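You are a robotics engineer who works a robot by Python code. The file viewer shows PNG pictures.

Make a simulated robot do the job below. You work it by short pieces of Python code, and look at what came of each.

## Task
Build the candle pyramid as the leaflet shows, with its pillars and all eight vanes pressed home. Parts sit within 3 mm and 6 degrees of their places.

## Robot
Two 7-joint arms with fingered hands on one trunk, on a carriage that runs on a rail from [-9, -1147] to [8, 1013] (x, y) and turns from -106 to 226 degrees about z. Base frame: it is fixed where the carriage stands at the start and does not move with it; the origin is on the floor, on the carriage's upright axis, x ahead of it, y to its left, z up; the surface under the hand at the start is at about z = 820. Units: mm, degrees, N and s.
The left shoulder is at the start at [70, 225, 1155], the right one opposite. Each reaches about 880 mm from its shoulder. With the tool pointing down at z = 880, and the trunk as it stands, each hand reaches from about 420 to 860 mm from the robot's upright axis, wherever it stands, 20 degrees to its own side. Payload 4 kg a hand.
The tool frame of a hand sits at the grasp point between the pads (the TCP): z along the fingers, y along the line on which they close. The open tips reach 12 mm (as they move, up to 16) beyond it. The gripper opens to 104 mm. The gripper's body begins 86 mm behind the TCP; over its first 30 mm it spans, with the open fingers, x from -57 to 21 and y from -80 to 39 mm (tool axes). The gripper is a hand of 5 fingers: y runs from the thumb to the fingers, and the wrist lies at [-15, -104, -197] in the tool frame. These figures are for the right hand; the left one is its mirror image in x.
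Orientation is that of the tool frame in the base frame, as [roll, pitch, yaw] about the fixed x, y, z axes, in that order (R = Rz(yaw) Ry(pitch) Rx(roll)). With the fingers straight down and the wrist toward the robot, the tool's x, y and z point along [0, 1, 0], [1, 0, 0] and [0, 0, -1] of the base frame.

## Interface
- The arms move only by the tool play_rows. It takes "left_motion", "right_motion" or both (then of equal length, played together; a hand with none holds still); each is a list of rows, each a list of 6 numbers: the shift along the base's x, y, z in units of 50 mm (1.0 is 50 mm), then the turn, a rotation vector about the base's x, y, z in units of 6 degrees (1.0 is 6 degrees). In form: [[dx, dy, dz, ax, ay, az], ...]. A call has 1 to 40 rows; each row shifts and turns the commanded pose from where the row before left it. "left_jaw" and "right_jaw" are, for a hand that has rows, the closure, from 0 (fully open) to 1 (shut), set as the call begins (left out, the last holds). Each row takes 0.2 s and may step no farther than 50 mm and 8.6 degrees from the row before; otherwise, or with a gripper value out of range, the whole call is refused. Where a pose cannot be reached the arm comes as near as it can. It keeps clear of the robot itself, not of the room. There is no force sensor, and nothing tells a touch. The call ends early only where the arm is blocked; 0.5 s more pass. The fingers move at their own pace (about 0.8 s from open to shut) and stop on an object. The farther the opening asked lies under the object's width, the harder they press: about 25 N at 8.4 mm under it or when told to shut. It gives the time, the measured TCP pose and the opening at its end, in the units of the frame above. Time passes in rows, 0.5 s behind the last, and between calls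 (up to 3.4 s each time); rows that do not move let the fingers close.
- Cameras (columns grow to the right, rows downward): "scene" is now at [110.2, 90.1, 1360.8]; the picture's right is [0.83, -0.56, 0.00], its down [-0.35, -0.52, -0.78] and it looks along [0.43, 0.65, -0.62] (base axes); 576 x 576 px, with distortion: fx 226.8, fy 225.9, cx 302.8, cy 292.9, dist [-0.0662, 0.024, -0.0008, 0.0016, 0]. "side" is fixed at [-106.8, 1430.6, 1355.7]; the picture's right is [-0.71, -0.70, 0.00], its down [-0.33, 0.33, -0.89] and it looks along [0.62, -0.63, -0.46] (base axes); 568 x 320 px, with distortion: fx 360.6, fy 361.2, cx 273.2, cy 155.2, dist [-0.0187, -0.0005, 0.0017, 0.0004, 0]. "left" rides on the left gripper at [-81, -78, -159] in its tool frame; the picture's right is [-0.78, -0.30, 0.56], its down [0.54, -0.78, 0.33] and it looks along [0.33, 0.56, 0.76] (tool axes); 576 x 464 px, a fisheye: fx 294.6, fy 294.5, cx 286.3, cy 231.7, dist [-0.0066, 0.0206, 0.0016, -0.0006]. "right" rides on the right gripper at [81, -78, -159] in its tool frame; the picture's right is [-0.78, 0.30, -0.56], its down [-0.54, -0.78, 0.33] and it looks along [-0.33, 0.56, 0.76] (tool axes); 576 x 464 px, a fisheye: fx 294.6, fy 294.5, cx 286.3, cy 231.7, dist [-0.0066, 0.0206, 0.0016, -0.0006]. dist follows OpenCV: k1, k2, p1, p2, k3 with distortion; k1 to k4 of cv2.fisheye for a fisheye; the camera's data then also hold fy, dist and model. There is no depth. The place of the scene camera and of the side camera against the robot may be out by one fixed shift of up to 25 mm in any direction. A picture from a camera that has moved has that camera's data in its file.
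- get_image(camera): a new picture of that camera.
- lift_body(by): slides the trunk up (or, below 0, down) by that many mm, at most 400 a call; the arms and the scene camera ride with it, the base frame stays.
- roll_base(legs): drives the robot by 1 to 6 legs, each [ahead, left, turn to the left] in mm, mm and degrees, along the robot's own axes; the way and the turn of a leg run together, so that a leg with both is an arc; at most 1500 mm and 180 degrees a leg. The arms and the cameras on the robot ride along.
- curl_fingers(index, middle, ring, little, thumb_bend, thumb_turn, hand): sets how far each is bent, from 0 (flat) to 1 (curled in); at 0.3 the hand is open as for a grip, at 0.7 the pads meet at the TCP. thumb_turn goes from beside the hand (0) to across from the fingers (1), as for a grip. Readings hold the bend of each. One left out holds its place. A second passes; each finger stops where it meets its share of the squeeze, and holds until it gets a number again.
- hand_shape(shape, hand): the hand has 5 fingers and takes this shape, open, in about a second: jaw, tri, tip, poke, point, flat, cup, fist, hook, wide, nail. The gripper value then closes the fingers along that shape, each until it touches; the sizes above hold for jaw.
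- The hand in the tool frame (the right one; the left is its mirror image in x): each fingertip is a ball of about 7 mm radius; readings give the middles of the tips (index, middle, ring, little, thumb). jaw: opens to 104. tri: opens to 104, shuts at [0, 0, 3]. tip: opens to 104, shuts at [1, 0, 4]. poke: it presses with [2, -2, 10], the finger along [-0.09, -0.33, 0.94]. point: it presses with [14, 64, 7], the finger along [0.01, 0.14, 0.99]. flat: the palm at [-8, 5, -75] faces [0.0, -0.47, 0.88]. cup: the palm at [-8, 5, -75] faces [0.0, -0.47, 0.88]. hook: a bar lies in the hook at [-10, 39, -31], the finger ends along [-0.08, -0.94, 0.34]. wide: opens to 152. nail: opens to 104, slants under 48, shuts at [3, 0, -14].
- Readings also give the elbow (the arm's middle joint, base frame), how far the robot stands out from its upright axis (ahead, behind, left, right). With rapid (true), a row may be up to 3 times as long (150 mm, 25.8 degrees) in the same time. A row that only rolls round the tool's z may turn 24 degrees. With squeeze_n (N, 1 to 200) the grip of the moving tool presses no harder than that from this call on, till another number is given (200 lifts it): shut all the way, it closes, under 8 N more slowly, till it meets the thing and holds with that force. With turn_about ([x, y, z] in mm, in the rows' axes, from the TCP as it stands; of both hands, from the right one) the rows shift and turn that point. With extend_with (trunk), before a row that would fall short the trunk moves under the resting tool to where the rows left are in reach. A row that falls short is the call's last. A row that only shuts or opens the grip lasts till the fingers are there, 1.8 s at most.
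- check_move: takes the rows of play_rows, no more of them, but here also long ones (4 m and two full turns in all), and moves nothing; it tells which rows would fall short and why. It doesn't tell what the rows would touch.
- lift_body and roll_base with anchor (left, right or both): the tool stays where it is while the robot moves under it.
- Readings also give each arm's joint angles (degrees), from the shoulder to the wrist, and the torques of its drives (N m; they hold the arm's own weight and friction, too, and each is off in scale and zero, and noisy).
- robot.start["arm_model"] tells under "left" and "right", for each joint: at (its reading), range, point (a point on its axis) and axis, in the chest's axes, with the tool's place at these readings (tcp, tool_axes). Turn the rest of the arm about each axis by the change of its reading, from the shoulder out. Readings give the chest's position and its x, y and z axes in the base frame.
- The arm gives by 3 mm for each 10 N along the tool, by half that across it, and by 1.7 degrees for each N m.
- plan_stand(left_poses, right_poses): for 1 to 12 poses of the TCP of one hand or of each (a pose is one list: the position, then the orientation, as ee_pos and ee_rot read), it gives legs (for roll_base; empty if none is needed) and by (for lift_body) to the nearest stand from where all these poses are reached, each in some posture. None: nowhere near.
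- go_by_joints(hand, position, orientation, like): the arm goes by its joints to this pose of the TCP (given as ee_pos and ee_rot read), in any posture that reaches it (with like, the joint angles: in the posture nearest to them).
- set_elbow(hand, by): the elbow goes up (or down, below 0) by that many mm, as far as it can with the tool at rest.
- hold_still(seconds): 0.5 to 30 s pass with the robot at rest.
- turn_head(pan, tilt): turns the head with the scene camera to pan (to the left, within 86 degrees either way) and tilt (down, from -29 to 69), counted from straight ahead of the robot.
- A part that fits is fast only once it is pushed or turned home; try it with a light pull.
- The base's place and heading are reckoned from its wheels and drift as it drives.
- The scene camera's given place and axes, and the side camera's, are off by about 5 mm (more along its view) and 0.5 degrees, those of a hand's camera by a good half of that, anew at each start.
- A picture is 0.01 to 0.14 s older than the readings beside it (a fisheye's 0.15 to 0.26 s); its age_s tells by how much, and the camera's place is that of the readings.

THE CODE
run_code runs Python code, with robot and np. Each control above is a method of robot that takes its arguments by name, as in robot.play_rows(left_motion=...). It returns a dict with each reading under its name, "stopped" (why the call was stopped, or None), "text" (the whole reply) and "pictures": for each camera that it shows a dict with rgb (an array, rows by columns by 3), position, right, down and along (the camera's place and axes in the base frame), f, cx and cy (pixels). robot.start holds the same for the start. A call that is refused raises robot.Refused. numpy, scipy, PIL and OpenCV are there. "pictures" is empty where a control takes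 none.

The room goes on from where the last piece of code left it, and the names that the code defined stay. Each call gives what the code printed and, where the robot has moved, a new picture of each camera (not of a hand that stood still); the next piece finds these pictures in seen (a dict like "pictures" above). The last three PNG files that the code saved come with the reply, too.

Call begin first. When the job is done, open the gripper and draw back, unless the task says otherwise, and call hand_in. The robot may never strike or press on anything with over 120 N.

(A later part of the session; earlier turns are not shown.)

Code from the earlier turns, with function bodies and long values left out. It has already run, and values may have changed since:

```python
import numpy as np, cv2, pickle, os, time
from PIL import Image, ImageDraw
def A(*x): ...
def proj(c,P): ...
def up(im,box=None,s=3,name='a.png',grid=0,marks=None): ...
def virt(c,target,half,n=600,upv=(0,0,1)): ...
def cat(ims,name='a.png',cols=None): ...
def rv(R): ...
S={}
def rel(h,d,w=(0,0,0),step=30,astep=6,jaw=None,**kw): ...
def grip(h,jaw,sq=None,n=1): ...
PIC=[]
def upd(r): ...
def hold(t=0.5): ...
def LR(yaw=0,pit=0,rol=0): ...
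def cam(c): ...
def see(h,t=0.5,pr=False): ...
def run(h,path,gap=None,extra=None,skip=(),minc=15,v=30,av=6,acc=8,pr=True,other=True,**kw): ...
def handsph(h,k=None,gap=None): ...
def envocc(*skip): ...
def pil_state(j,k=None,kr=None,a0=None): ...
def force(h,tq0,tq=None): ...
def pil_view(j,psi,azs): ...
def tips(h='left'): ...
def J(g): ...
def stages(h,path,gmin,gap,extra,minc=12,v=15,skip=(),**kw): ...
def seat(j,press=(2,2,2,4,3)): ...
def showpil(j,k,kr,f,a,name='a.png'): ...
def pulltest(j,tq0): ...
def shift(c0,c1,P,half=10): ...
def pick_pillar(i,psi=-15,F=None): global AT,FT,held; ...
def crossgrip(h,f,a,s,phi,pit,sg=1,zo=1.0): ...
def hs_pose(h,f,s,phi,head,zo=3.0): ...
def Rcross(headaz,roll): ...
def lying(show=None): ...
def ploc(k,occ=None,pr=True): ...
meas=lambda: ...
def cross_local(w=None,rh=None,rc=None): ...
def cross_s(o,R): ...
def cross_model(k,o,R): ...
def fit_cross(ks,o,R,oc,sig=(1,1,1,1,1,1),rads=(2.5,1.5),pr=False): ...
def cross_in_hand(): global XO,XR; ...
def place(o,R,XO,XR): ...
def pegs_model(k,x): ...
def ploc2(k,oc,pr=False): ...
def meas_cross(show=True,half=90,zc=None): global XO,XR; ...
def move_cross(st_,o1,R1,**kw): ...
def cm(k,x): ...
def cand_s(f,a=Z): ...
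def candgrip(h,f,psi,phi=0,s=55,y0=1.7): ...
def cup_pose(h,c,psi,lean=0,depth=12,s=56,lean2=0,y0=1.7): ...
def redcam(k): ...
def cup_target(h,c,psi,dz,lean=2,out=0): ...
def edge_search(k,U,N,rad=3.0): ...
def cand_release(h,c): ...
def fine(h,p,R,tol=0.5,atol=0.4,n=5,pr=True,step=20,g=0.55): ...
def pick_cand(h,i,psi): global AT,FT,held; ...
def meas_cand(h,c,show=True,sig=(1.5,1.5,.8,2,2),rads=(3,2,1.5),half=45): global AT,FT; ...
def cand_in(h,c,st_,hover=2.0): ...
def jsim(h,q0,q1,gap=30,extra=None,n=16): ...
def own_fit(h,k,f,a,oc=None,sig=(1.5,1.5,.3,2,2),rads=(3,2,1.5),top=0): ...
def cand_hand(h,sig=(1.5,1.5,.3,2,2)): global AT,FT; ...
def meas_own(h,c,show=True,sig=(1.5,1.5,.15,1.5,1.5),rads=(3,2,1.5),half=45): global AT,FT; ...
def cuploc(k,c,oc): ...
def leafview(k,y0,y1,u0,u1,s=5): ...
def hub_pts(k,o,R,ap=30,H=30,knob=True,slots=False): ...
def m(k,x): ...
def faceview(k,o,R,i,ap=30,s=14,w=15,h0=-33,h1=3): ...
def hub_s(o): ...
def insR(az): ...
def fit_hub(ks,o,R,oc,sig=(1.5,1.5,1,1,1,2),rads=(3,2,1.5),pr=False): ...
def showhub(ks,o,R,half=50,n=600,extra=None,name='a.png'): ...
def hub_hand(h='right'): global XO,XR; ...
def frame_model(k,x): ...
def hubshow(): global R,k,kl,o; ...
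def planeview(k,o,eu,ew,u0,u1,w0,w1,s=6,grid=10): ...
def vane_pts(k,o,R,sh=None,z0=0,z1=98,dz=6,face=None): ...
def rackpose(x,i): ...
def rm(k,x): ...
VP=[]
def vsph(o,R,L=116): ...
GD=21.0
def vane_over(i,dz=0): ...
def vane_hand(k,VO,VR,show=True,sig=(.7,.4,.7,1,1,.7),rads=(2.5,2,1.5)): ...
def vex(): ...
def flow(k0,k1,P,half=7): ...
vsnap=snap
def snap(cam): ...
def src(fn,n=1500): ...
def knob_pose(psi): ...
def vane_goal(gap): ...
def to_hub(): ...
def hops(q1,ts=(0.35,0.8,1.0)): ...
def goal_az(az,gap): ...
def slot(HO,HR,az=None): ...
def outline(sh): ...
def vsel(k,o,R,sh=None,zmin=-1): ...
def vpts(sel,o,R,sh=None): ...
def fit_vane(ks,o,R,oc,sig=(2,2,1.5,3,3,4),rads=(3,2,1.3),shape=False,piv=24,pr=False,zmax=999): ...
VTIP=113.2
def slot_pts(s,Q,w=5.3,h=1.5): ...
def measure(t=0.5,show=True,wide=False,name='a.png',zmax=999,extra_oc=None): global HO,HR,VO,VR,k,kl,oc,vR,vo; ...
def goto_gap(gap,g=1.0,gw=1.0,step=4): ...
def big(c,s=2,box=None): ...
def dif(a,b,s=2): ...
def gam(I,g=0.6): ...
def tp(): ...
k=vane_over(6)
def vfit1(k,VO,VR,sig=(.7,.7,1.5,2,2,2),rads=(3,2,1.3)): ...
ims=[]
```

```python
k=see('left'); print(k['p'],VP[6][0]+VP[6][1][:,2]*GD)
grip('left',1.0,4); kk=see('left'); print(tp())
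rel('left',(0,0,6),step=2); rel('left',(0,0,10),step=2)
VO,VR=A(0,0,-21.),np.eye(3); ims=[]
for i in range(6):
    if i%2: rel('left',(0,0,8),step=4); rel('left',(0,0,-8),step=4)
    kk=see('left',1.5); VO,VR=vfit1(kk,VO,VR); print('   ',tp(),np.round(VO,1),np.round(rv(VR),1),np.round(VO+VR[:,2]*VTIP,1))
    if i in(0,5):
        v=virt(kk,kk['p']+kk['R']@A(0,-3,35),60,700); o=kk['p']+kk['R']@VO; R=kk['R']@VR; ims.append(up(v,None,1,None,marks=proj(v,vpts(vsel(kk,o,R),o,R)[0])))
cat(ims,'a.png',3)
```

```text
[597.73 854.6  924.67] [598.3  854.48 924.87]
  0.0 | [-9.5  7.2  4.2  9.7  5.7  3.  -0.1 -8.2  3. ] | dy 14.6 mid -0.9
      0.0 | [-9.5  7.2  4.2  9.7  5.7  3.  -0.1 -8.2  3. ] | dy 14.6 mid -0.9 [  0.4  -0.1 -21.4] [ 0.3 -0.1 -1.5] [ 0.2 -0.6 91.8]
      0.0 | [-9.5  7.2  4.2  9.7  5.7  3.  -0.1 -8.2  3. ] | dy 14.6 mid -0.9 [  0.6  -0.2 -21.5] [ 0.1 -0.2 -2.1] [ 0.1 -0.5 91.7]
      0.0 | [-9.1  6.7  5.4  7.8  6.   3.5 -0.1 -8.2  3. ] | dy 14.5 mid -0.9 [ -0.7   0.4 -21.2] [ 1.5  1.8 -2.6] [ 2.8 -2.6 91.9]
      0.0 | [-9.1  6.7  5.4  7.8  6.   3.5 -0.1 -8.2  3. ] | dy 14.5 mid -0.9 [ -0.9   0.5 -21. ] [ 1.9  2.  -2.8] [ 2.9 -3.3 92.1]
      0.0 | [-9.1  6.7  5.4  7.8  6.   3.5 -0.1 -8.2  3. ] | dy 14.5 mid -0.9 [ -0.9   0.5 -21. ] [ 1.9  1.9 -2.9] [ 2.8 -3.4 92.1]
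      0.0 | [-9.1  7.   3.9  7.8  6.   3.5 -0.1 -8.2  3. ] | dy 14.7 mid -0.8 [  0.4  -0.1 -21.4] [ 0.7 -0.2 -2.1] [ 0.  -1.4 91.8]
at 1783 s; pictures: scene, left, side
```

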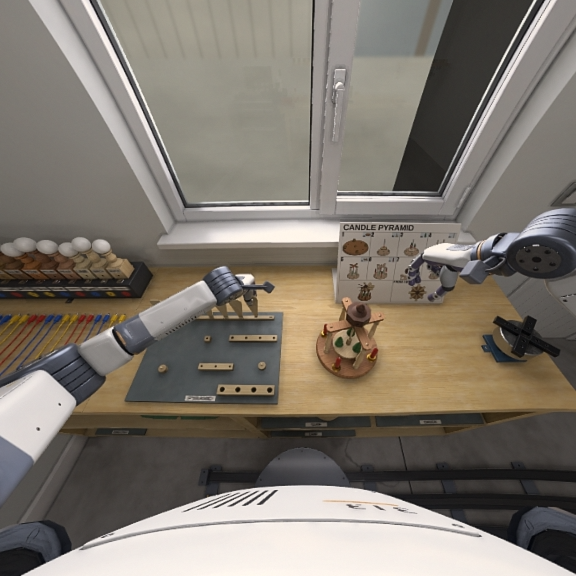

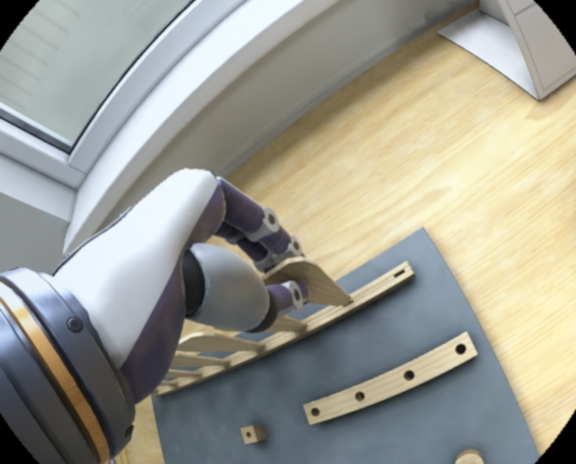

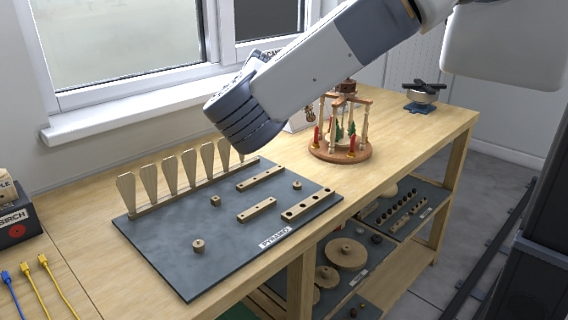

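```python
L6=[c for c in PIC if c['cam']=='left'][-6:]
def crop(c,box,s): return Image.fromarray(np.asarray(c['rgb']).astype(np.uint8)).crop(box).resize(((box[2]-box[0])*s,(box[3]-box[1])*s),Image.BICUBIC)
ims=[]
for c in L6:
    I=crop(c,(265,245,365,320),6); D=ImageDraw.Draw(I)
    for x in range(0,600,60):
        for y in range(0,450,60): D.ellipse([x-1,y-1,x+1,y+1],fill=(0,255,0))
    ims.append(I)
cat(ims,'b.png',3)
src('cat')
```

```text
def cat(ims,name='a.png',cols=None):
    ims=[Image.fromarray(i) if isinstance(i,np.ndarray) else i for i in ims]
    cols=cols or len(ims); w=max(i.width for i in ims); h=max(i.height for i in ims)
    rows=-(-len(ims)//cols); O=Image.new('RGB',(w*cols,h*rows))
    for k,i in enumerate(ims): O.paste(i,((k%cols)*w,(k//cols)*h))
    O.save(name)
at 1783 s; pictures: b.png
```

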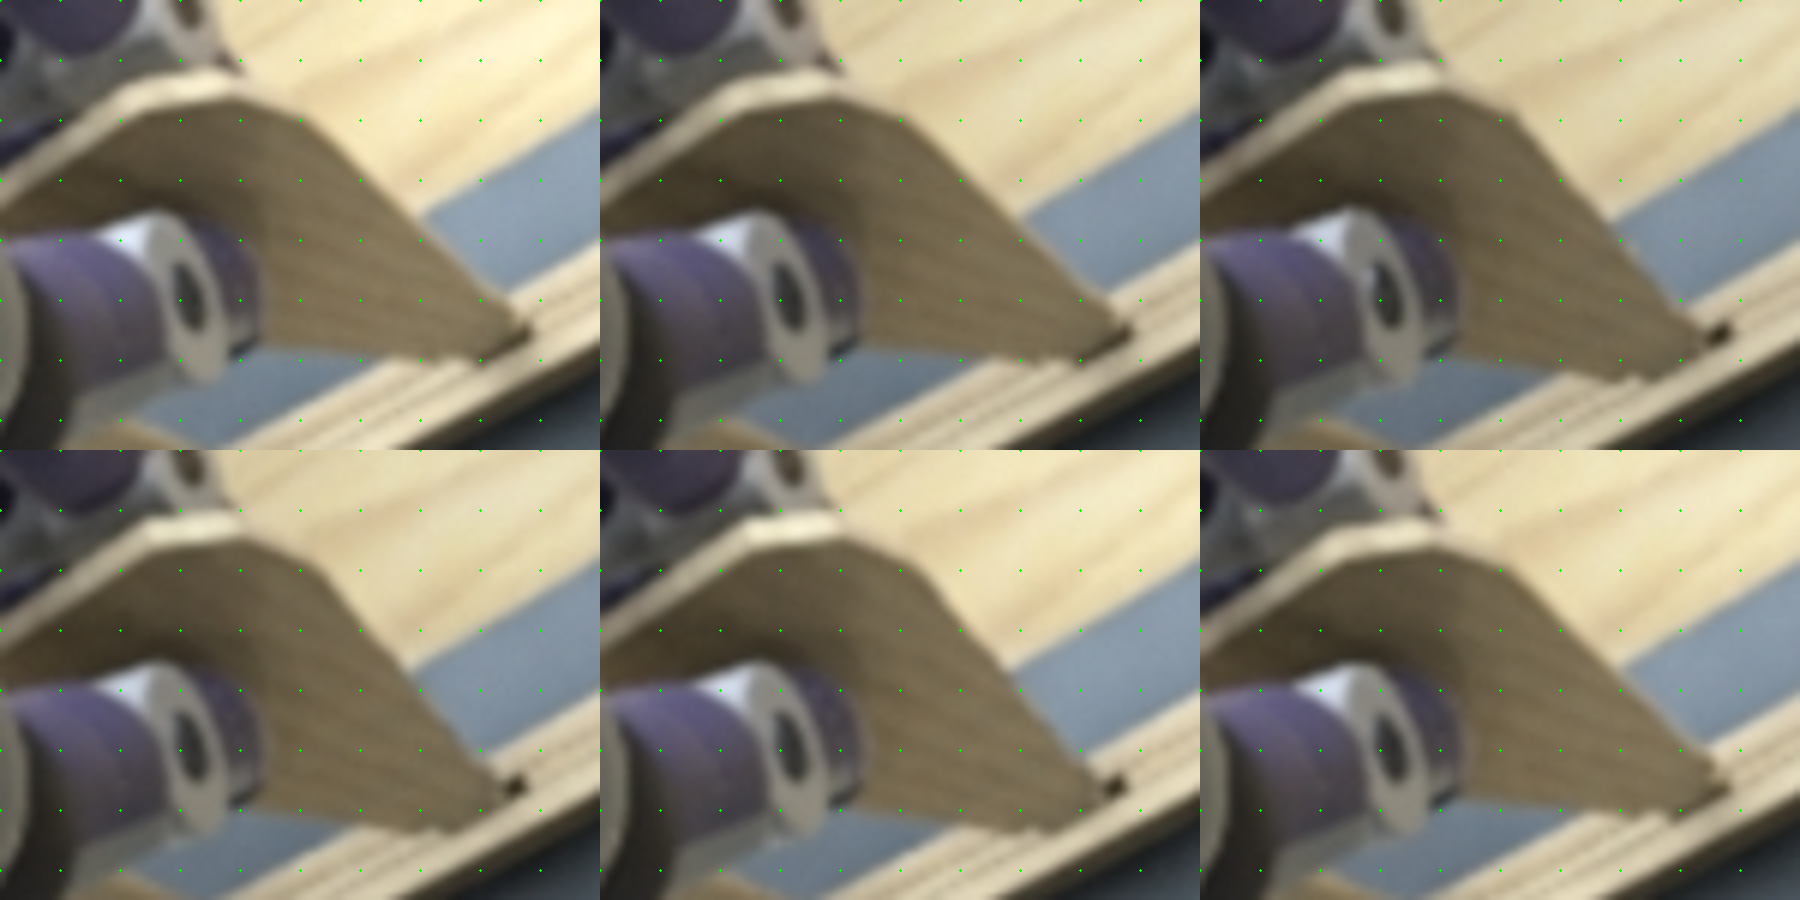

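```python
def rack_err(i):
    global VO,VR
    kk=see('left',0.5); VO,VR=vfit1(kk,VO,VR); tip=kk['p']+kk['R']@(VO+VR[:,2]*VTIP); want=VP[i][0]+VP[i][1][:,2]*VTIP
    print('tip - home',np.round(tip-want,1),np.round(VO,1),np.round(rv(VR),1),tp()); return tip-want,kk
e,kk=rack_err(6)
rel('left',(-e[0]*.8,-e[1]*.8,-4),step=2); e,kk=rack_err(6)
if np.hypot(*e[:2])<1.2:
    rel('left',(-e[0]*.5,-e[1]*.5,-4),step=1.5); e,kk=rack_err(6)
    rel('left',(0,0,-3),step=1.5); e,kk=rack_err(6)
cat([vsnap(kk,700)],'a.png')
```

```text
tip - home [-1.6 -1.9 16.2] [  0.3   0.2 -21.2] [ 1.  -0.8 -2.3]   0.0 | [-9.1  7.   3.9  7.8  6.   3.5 -0.1 -8.2  3. ] | dy 14.7 mid -0.8
tip - home [-1.5  0.5 13.2] [  0.1   0.1 -21.3] [ 0.8 -0.6 -2. ]   0.0 | [-9.1  7.   3.9  7.8  6.   3.5 -0.1 -8.2  3. ] | dy 14.7 mid -0.8
at 1785 s; pictures: scene, left, side, a.png
```

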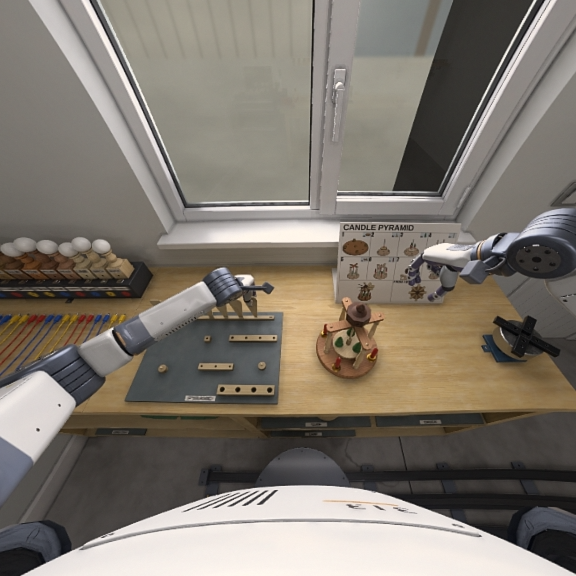

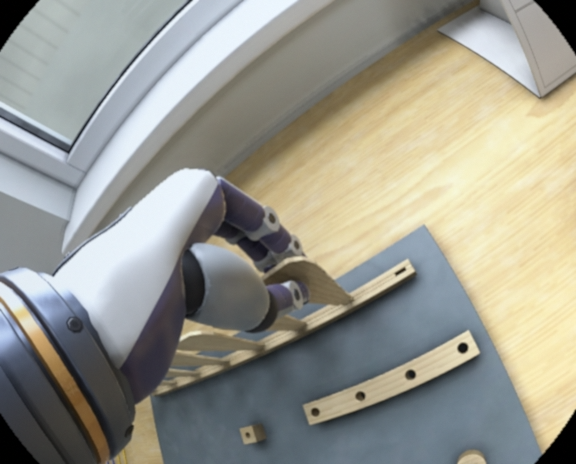

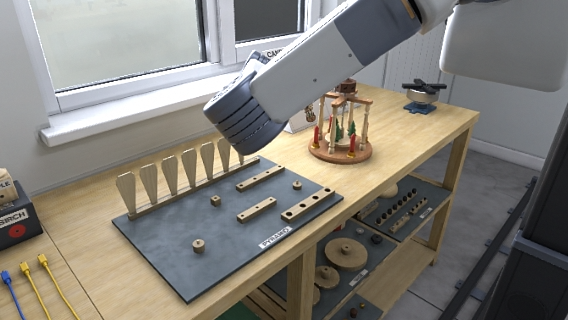

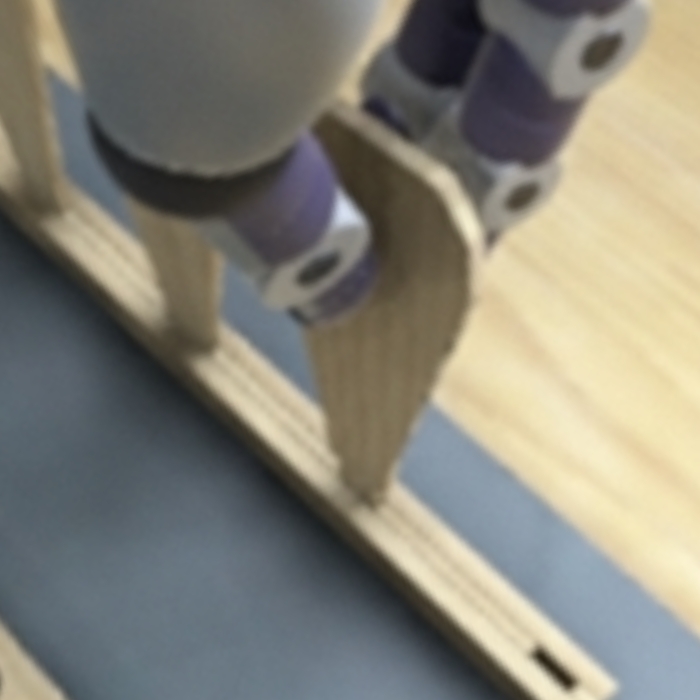

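```python
for it in range(4):
    rel('left',(-e[0]*.7,-e[1]*.6,-0.5),step=2); e,kk=rack_err(6)
    if abs(e[0])<0.6 and abs(e[1])<0.8: break
if abs(e[0])<0.8 and abs(e[1])<1:
    rel('left',(0,0,-4),step=1.5); e,kk=rack_err(6)
    rel('left',(0,0,-3),step=1.5); e,kk=rack_err(6)
cat([vsnap(kk,700)],'a.png')
```

```text
tip - home [-0.8  0.1 12. ] [  0.1   0.2 -21.2] [ 1.  -0.7 -1.8]   0.0 | [-9.1  7.   3.9  7.8  6.   3.5 -0.1 -8.2  3. ] | dy 14.7 mid -0.8
tip - home [ 0.3  0.  11.1] [  0.1   0.2 -21.3] [ 1.  -0.7 -1.8]   0.0 | [-9.1  7.   3.9  7.8  6.   3.5 -0.1 -8.2  3. ] | dy 14.7 mid -0.8
tip - home [ 1.   0.5 10.3] [  0.5   0.2 -22.1] [ 1.  -0.6 -2.6]   0.0 | [-9.1  7.   3.9  7.8  6.   3.5 -0.1 -8.2  3. ] | dy 14.7 mid -0.8
tip - home [2.6 2.3 6.1] [  0.6  -0.6 -22.1] [-0.6  0.3 -4. ]   0.0 | [-9.1  7.   3.9  7.9  5.1  4.   0.7 -7.5  2.7] | dy 13.6 mid -0.7
at 1789 s; pictures: scene, left, side, a.png
```

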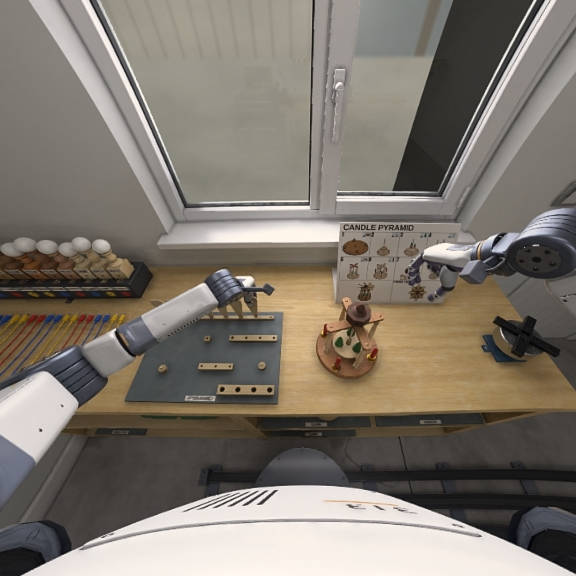

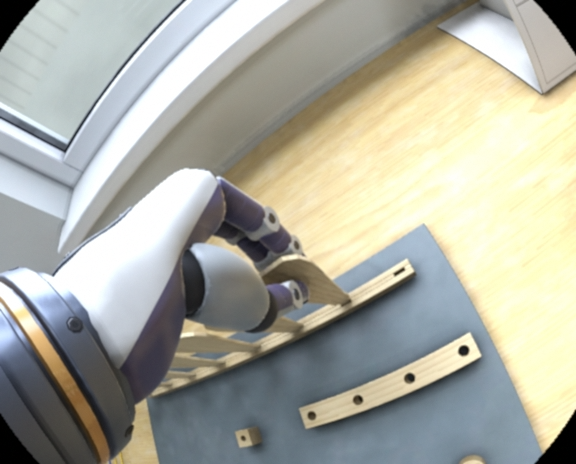

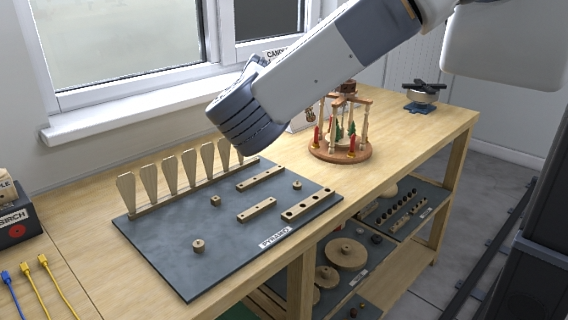

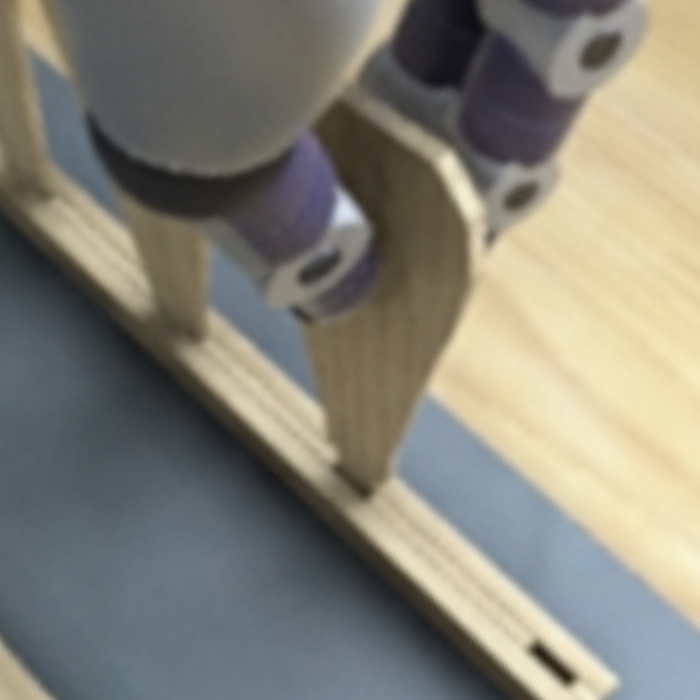

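```python
def rackview(i,kk,n=700):
    s=VP[i][0]+VP[i][1][:,2]*104.3-A(0.45,0,0); Q=VP[i][1]; o=kk['p']+kk['R']@VO; R=kk['R']@VR
    v=virt(kk,s,18,n); I1=up(v,None,1,None,marks=proj(v,np.vstack([slot_pts(s,Q),vpts(vsel(kk,o,R),o,R)[0]])))
    v=virt(kk,o+R[:,2]*50,60,n); return [I1,up(v,None,1,None,marks=proj(v,vpts(vsel(kk,o,R),o,R)[0]))]
rel('left',(-0.5,0,3),step=1.5)
kk=see('left',0.5); VO,VR=vfit1(kk,A(0.5,0,-26),VR,sig=(1,1,3,2,2,2),rads=(4,3,2,1.3))
e,kk=rack_err(6); cat(rackview(6,kk),'a.png')
```

```text
tip - home [-0.7  0.9 11.7] [  0.7   0.2 -25.5] [ 1.4 -0.7 -2.7]   0.0 | [-9.1  7.   3.9  7.9  5.1  4.   0.7 -7.5  2.7] | dy 13.6 mid -0.7
at 1791 s; pictures: scene, side, a.png
```

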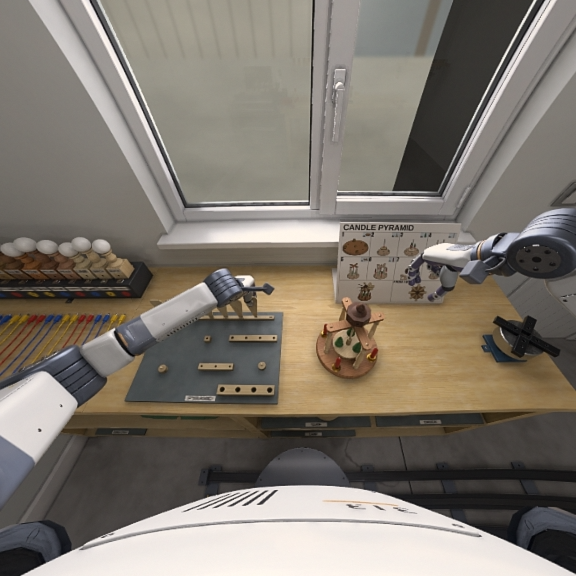

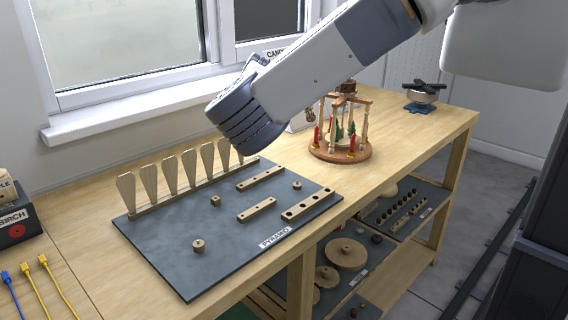

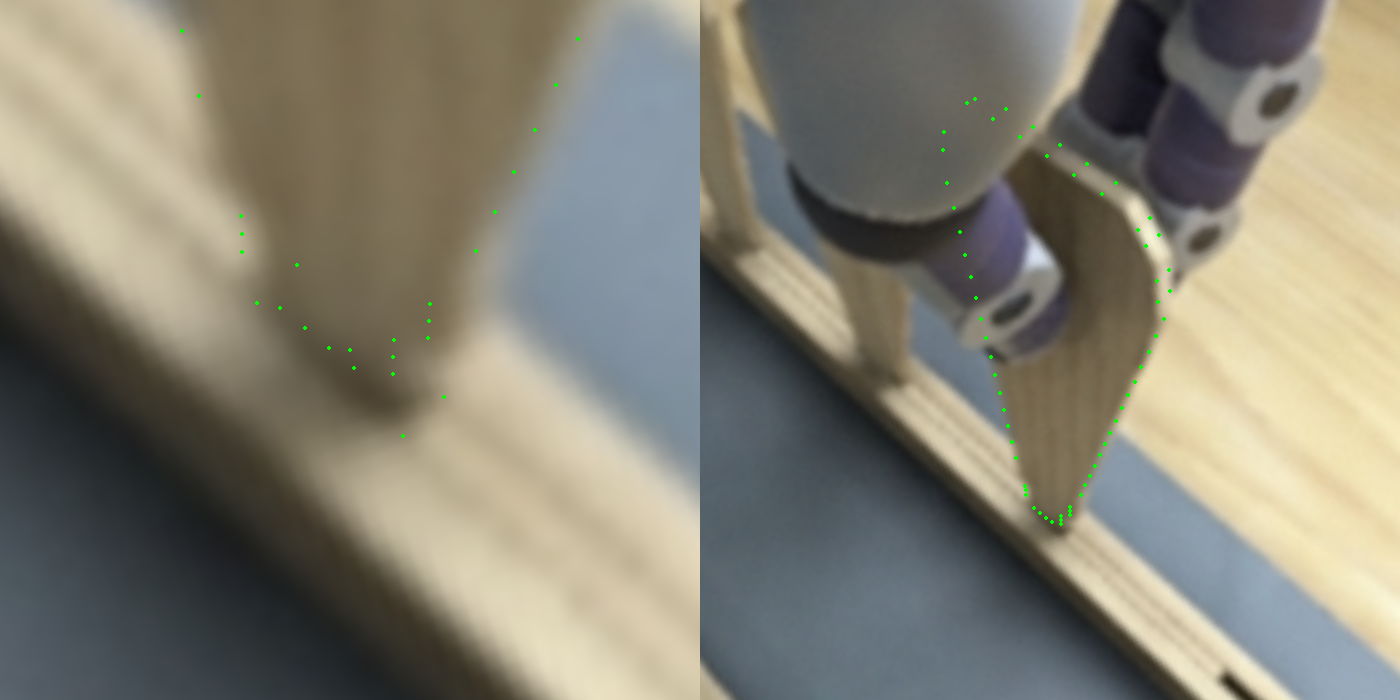

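```python
rel('left',(-0.1,-0.7,-1),step=1.5); e,kk=rack_err(6)
rel('left',(0,0,-2.5),step=1.5); kk=see('left',0.5); VO,VR=vfit1(kk,VO,VR,sig=(1,1,3,2,2,2),rads=(4,3,2,1.3)); e,kk=rack_err(6)
cat(rackview(6,kk),'a.png')
```

```text
tip - home [-0.9 -0.2 11.3] [  0.7   0.5 -26.2] [ 1.5 -0.8 -2.7]   0.0 | [-9.1  7.   3.9  8.8  5.8  4.4  0.7 -7.5  2.7] | dy 13.9 mid -0.5
tip - home [-0.2 -0.4 10.8] [  1.    0.1 -27. ] [ 1.1 -1.  -2.5]   0.0 | [-9.1  7.   3.9  8.8  5.8  4.4  0.7 -7.5  2.7] | dy 13.9 mid -0.5
at 1794 s; pictures: scene, side, a.png
```

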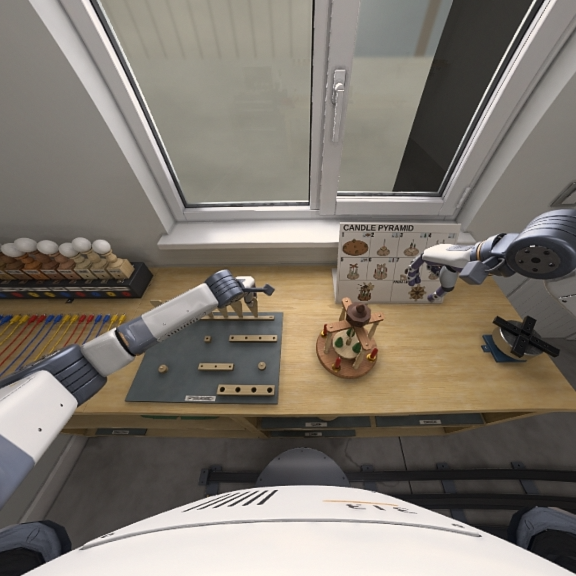

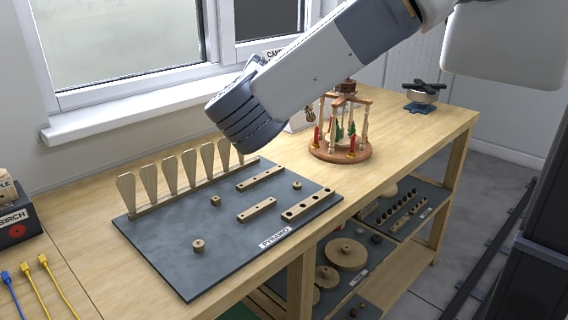

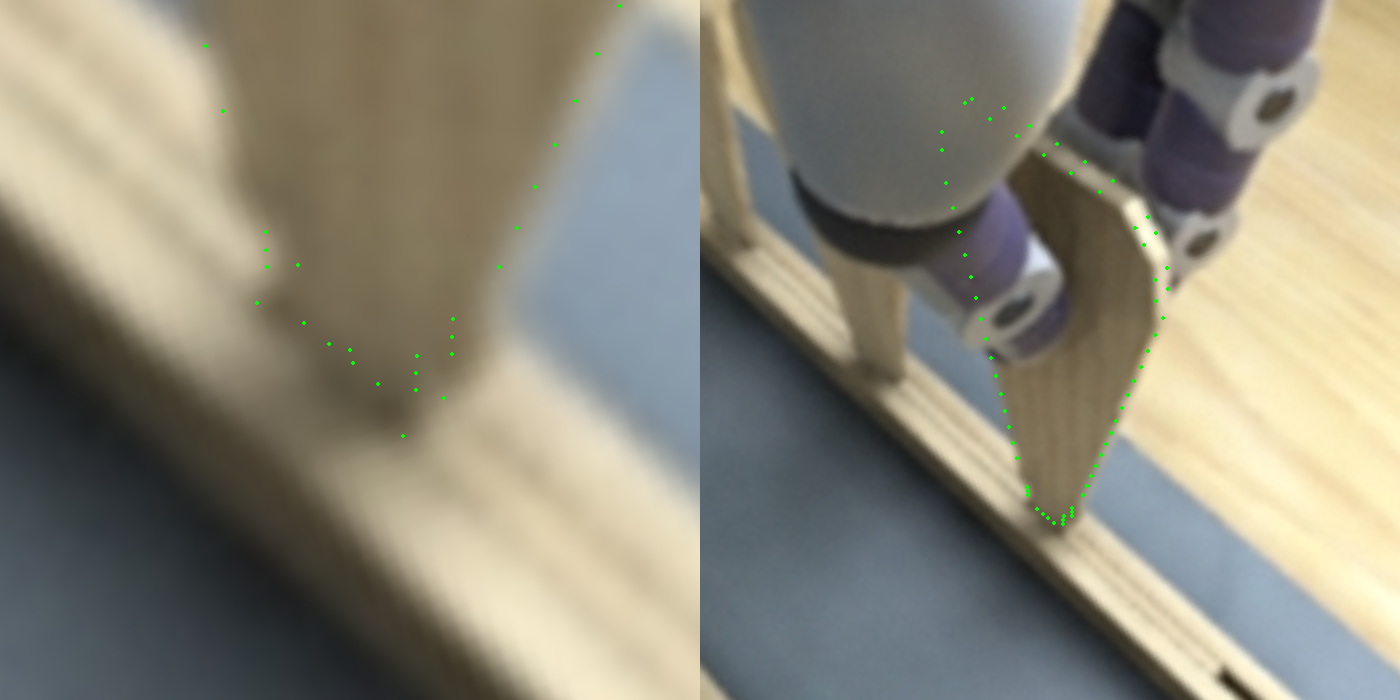

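```python
def rk():
    global VO,VR,e,kk
    kk=see('left',0.5); VO,VR=vfit1(kk,VO,VR,sig=(1,1,3,2,2,2),rads=(4,3,2,1.3)); e,kk=rack_err(6); print('    tcp',kk['p'])
rel('left',(-0.3,0,-2),step=1); rk()
if e[2]>9.7:
    rel('left',(-1.0,0,0),step=0.5); rel('left',(0,0,-1),step=1); rk()
cat(rackview(6,kk),'a.png')
```

```text
tip - home [-0.2  0.1 10.8] [  1.7   0.3 -30. ] [ 1.1 -1.2 -2.5]   0.0 | [-8.8  6.3  3.   9.1  4.8  3.9  0.4 -4.1  1.9] | dy 9.6 mid 0.7
    tcp [600.02 855.41 926.58]
tip - home [-0.4 -0.3 10.8] [  2.2  -0.3 -30.5] [ 0.3 -1.7 -2.3]   0.0 | [-8.8  6.3  3.   9.1  4.8  3.9  0.8 -5.   3.2] | dy 10.6 mid 0.3
    tcp [598.77 855.28 926.11]
at 1798 s; pictures: scene, left, side, a.png
```

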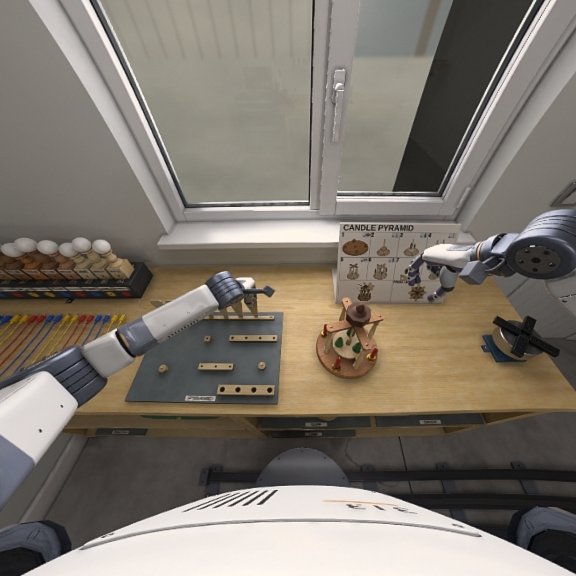

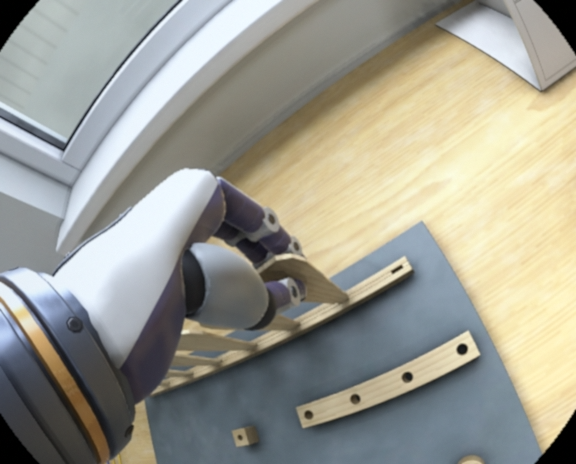

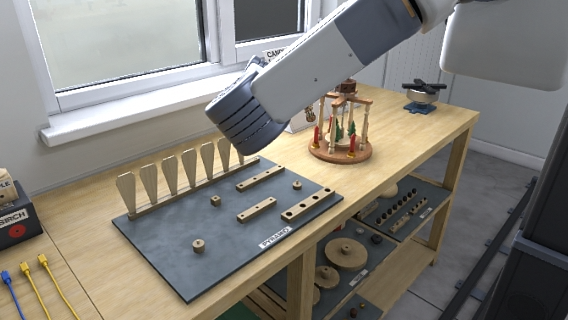

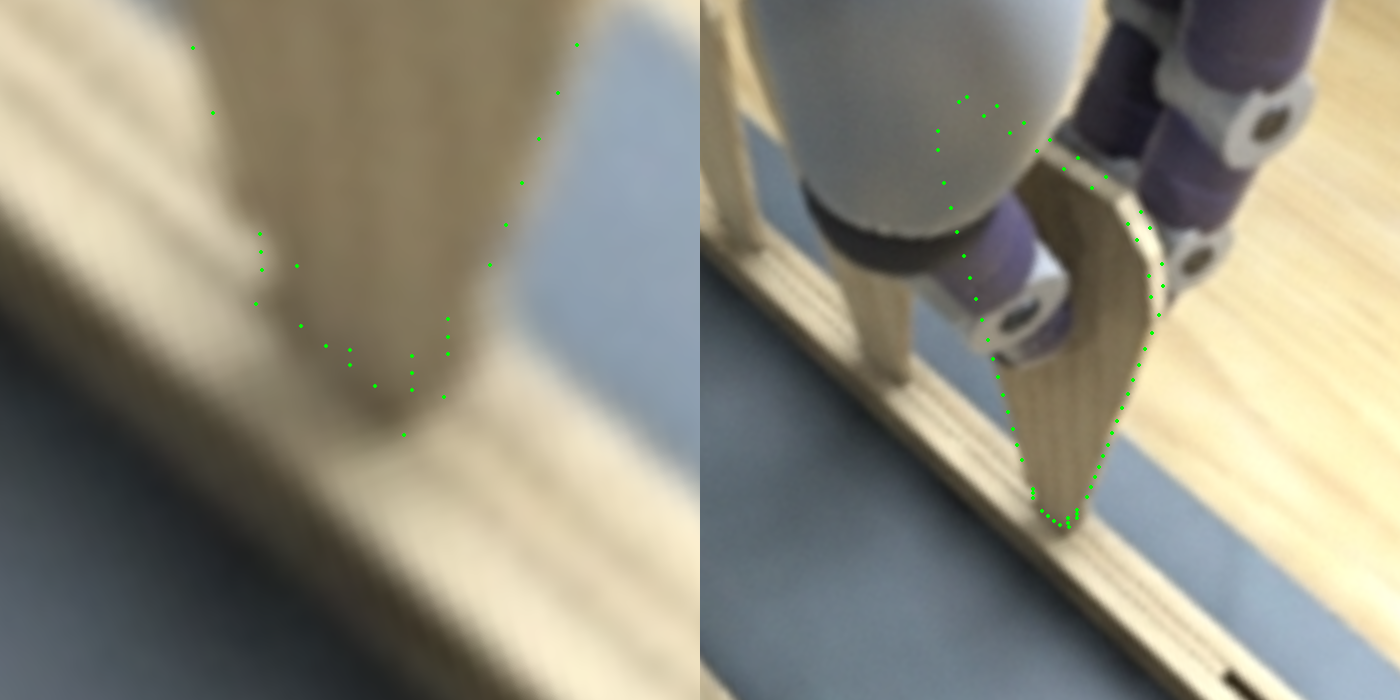

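```python
rel('left',(0,0,4),step=1.5)
for i in range(4):
    kk=see('left',1.0); VO,VR=vfit1(kk,VO,VR); print('   ',tp(),S['left_bend'],np.round(VO,1),np.round(rv(VR),1),np.round(VO+VR[:,2]*VTIP,1))
cat(rackview(6,kk),'a.png')
```

```text
0.0 | [-7.3  4.5  4.1  7.9  4.   4.6 -0.1 -4.5  3.3] | dy 8.8 mid -0.1 [0.7, 0.71, 1.0, 1.0, 0.7, 1.0] [  0.1   0.  -30.6] [-0.3  1.8 -2.5] [ 3.7  0.5 82.6]
      0.0 | [-7.3  4.5  4.1  7.9  4.   4.6 -0.1 -4.5  3.3] | dy 8.8 mid -0.1 [0.7, 0.71, 1.0, 1.0, 0.7, 1.0] [  0.    0.7 -31.8] [ 0.4  1.6 -2.3] [ 3.2 -0.1 81.3]
      0.0 | [-7.3  4.5  4.1  7.9  4.   4.6 -0.1 -4.5  3.3] | dy 8.8 mid -0.1 [0.7, 0.71, 1.0, 1.0, 0.7, 1.0] [ -0.2   0.6 -32.2] [-0.3  1.9 -1.7] [ 3.6  1.1 80.9]
      0.0 | [-9.   4.5  3.3  7.9  4.   4.6  1.7 -5.9  2.4] | dy 10.2 mid -0.8 [0.7, 0.71, 1.0, 1.0, 0.7, 1.0] [  0.2   0.7 -33.1] [-0.1  1.8 -0.5] [ 3.8  0.8 80. ]
at 1803 s; pictures: scene, side, a.png
```

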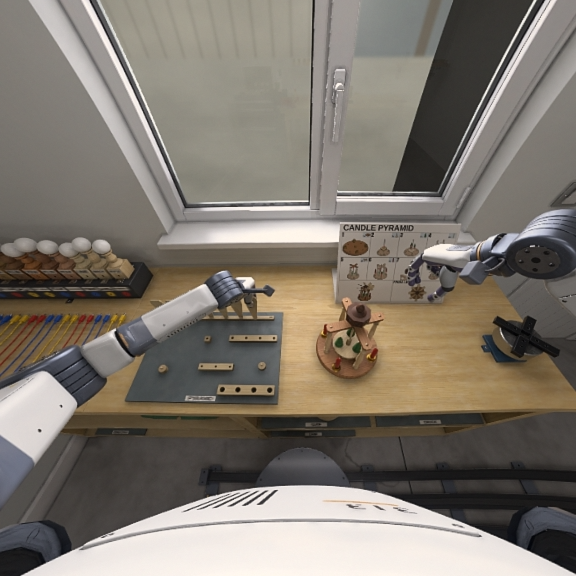

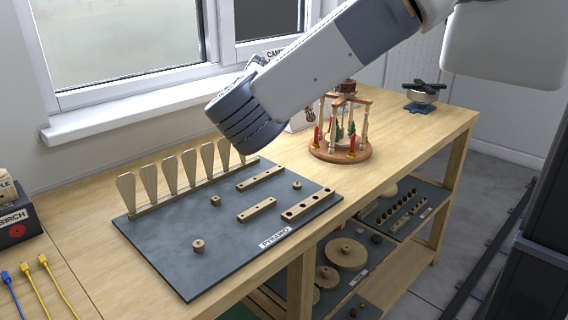

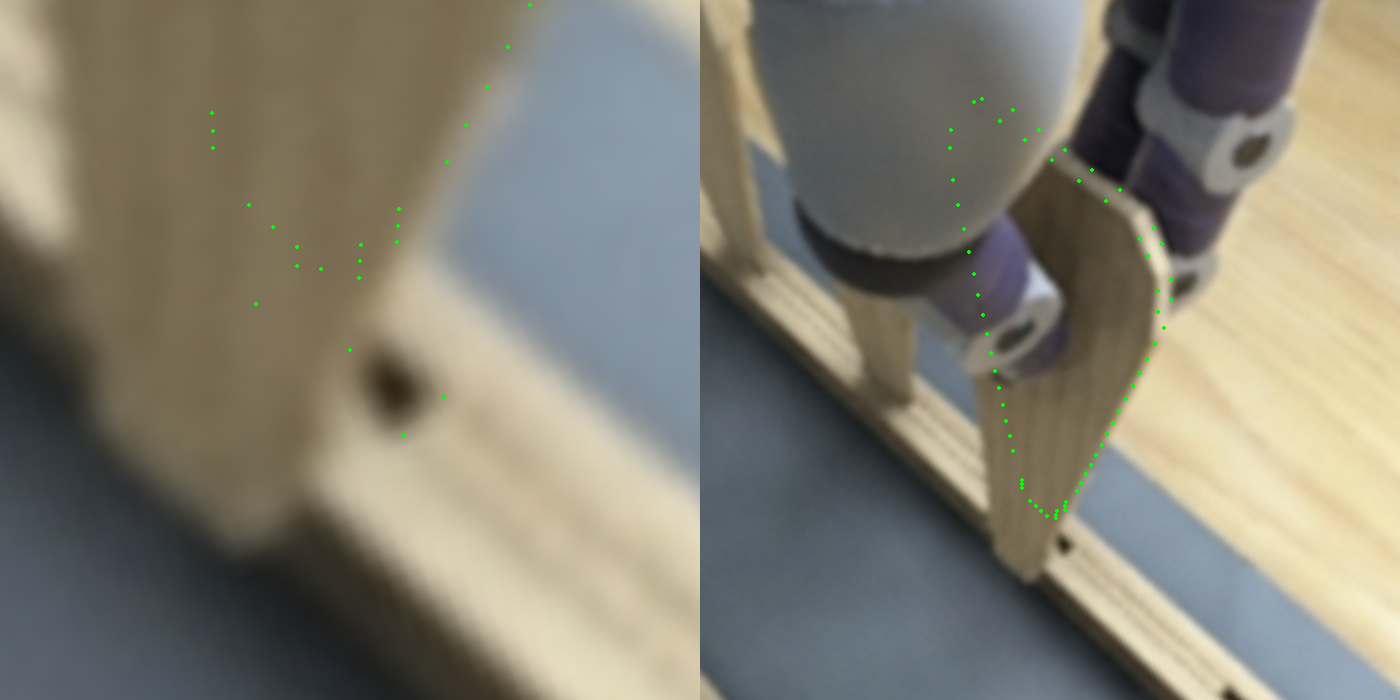

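```python
LL=[c for c in PIC if c['cam']=='left']
sel=[c for c in LL if c['S']['time']>1775][::3][:7]+[LL[-1]]
ims=[]
for c in sel:
    I=crop(c,(240,205,370,335),4).resize((470,470)); D=ImageDraw.Draw(I)
    t=A(c['S']['left_fingertips'])[[0,1,4]]; kk_=cam(c); U=proj(kk_,t@kk_['R'].T+kk_['p'])
    for u in U: x,y=(u-A(240,205)+.5)*470/130; r=7/190*294*470/130; D.ellipse([x-r,y-r,x+r,y+r],outline=(0,255,0))
    D.text((5,5),'%.0f dy %.1f'%(c['S']['time'],t[:2,1].mean()-t[2,1]),fill=(255,0,0)); ims.append(I)
cat(ims,'b.png',4)
```

```text
at 1803 s; pictures: b.png
```

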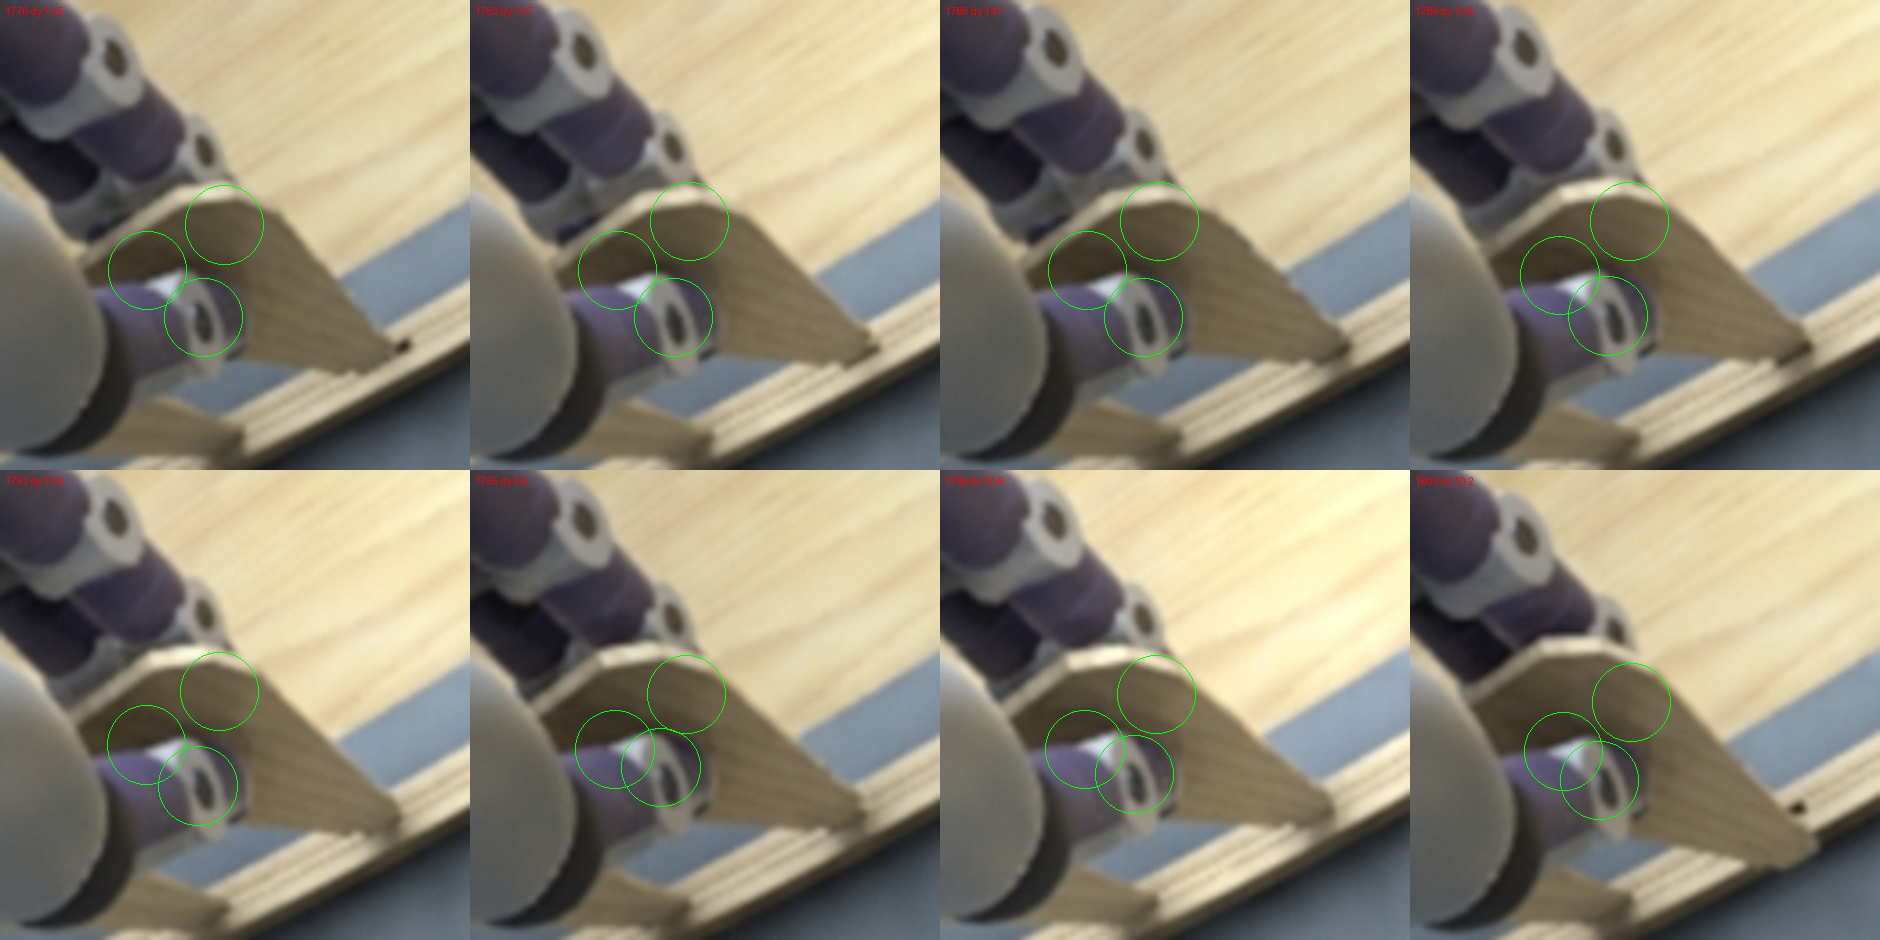

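```python
def tpr(h='right'):
    t=tips(h); return '%5.1f | %s | dy %.1f mid %.1f'%(S[h+'_finger_gap'],np.round(t,1),(t[1]+t[4])/2-t[7],((t[1]+t[4])/2+t[7])/2)+str(S[h+'_bend'])+S[h+'_shape']
grip('right',J(5),200); print(tpr()); ims=[crop(snap('right'),(200,200,340,340),4)]
for b in (0.68,0.69,0.70,0.71,0.72):
    r=upd(robot.curl_fingers(hand='right',index=b,middle=b,thumb_bend=b)); print(b,tpr()); ims.append(crop(snap('right'),(200,200,340,340),4))
print(r['text'][:700])
cat(ims,'b.png',3)
kk=see('left',0); print(tp())
```

```text
3.8 | [ 9.   8.9  4.1 -8.7  9.2  3.7  0.  -8.   2.4] | dy 17.1 mid 0.5[0.69, 0.69, 0.95, 0.97, 0.69, 1.0]tri
0.68   5.5 | [  6.6   9.3   4.5 -11.5   9.9   3.7   0.3 -10.8   2.7] | dy 20.4 mid -0.6[0.68, 0.68, 0.95, 0.96, 0.68, 1.0]fingers
0.69   3.7 | [  6.6   9.3   4.5 -11.1   8.1   3.9  -0.2  -9.1   2.7] | dy 17.8 mid -0.2[0.69, 0.69, 0.95, 0.96, 0.68, 1.0]fingers
0.7   1.3 | [  5.5   6.9   3.4 -10.7   6.9   3.8   0.   -7.9   3. ] | dy 14.8 mid -0.5[0.7, 0.7, 0.95, 0.96, 0.69, 1.0]fingers
0.71   0.0 | [  5.6   5.1   3.1 -11.3   5.5   3.    0.1  -6.8   3. ] | dy 12.1 mid -0.8[0.71, 0.71, 0.95, 0.96, 0.7, 1.0]fingers
0.72   0.0 | [  6.    5.3   2.1 -10.7   3.1   0.3  -0.2  -6.1   3.1] | dy 10.3 mid -0.9[0.71, 0.72, 0.95, 0.96, 0.71, 1.0]fingers
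time: 1808.8
left_ee_pos: [598.5, 855.6, 928.4]
left_ee_rot: [-179.9, -0.1, 89.3]
left_finger_gap: 0.0
left_shape: tri
left_bend: [0.7, 0.71, 1.0, 1.0, 0.7, 1.0]
left_fingertips: [[-9.4, 5.2, 4.1], [8.5, 4.4, 4.6], [24.6, -6.3, -63.2], [36.3, -7.0, -68.1], [0.3, -6.0, 2.6]]
left_joint angles: [41.6, 34.6, -63.0, 92.2, 21.8, -63.8, 56.2]
left_joint torques: [15.69, 3.05, 6.95, 4.3, -0.63, 0.6, -0.07]
left_elbow: [273.7, 1098.4, 1155.8]
right_ee_pos: [472.4, 418.5, 1148.4]
right_ee_rot: [180.0, 0.1, 115.0]
right_finger_gap: 0.0
right_shape: fingers
right_bend: [0.71, 0.72, 0.95, 0.96, 0.71, 1.0]
right_fingertips: [[6.0, 5.3, 2.1], [-10.7, 3.1, 0.3], [-24.8, -6.9, -55.7], [-37.1, -8.5, -61.3], 
  0.0 | [-9.4  5.2  4.1  8.5  4.4  4.6  0.3 -6.   2.6] | dy 10.8 mid -0.6
at 1809 s; pictures: scene, right, side, b.png
```

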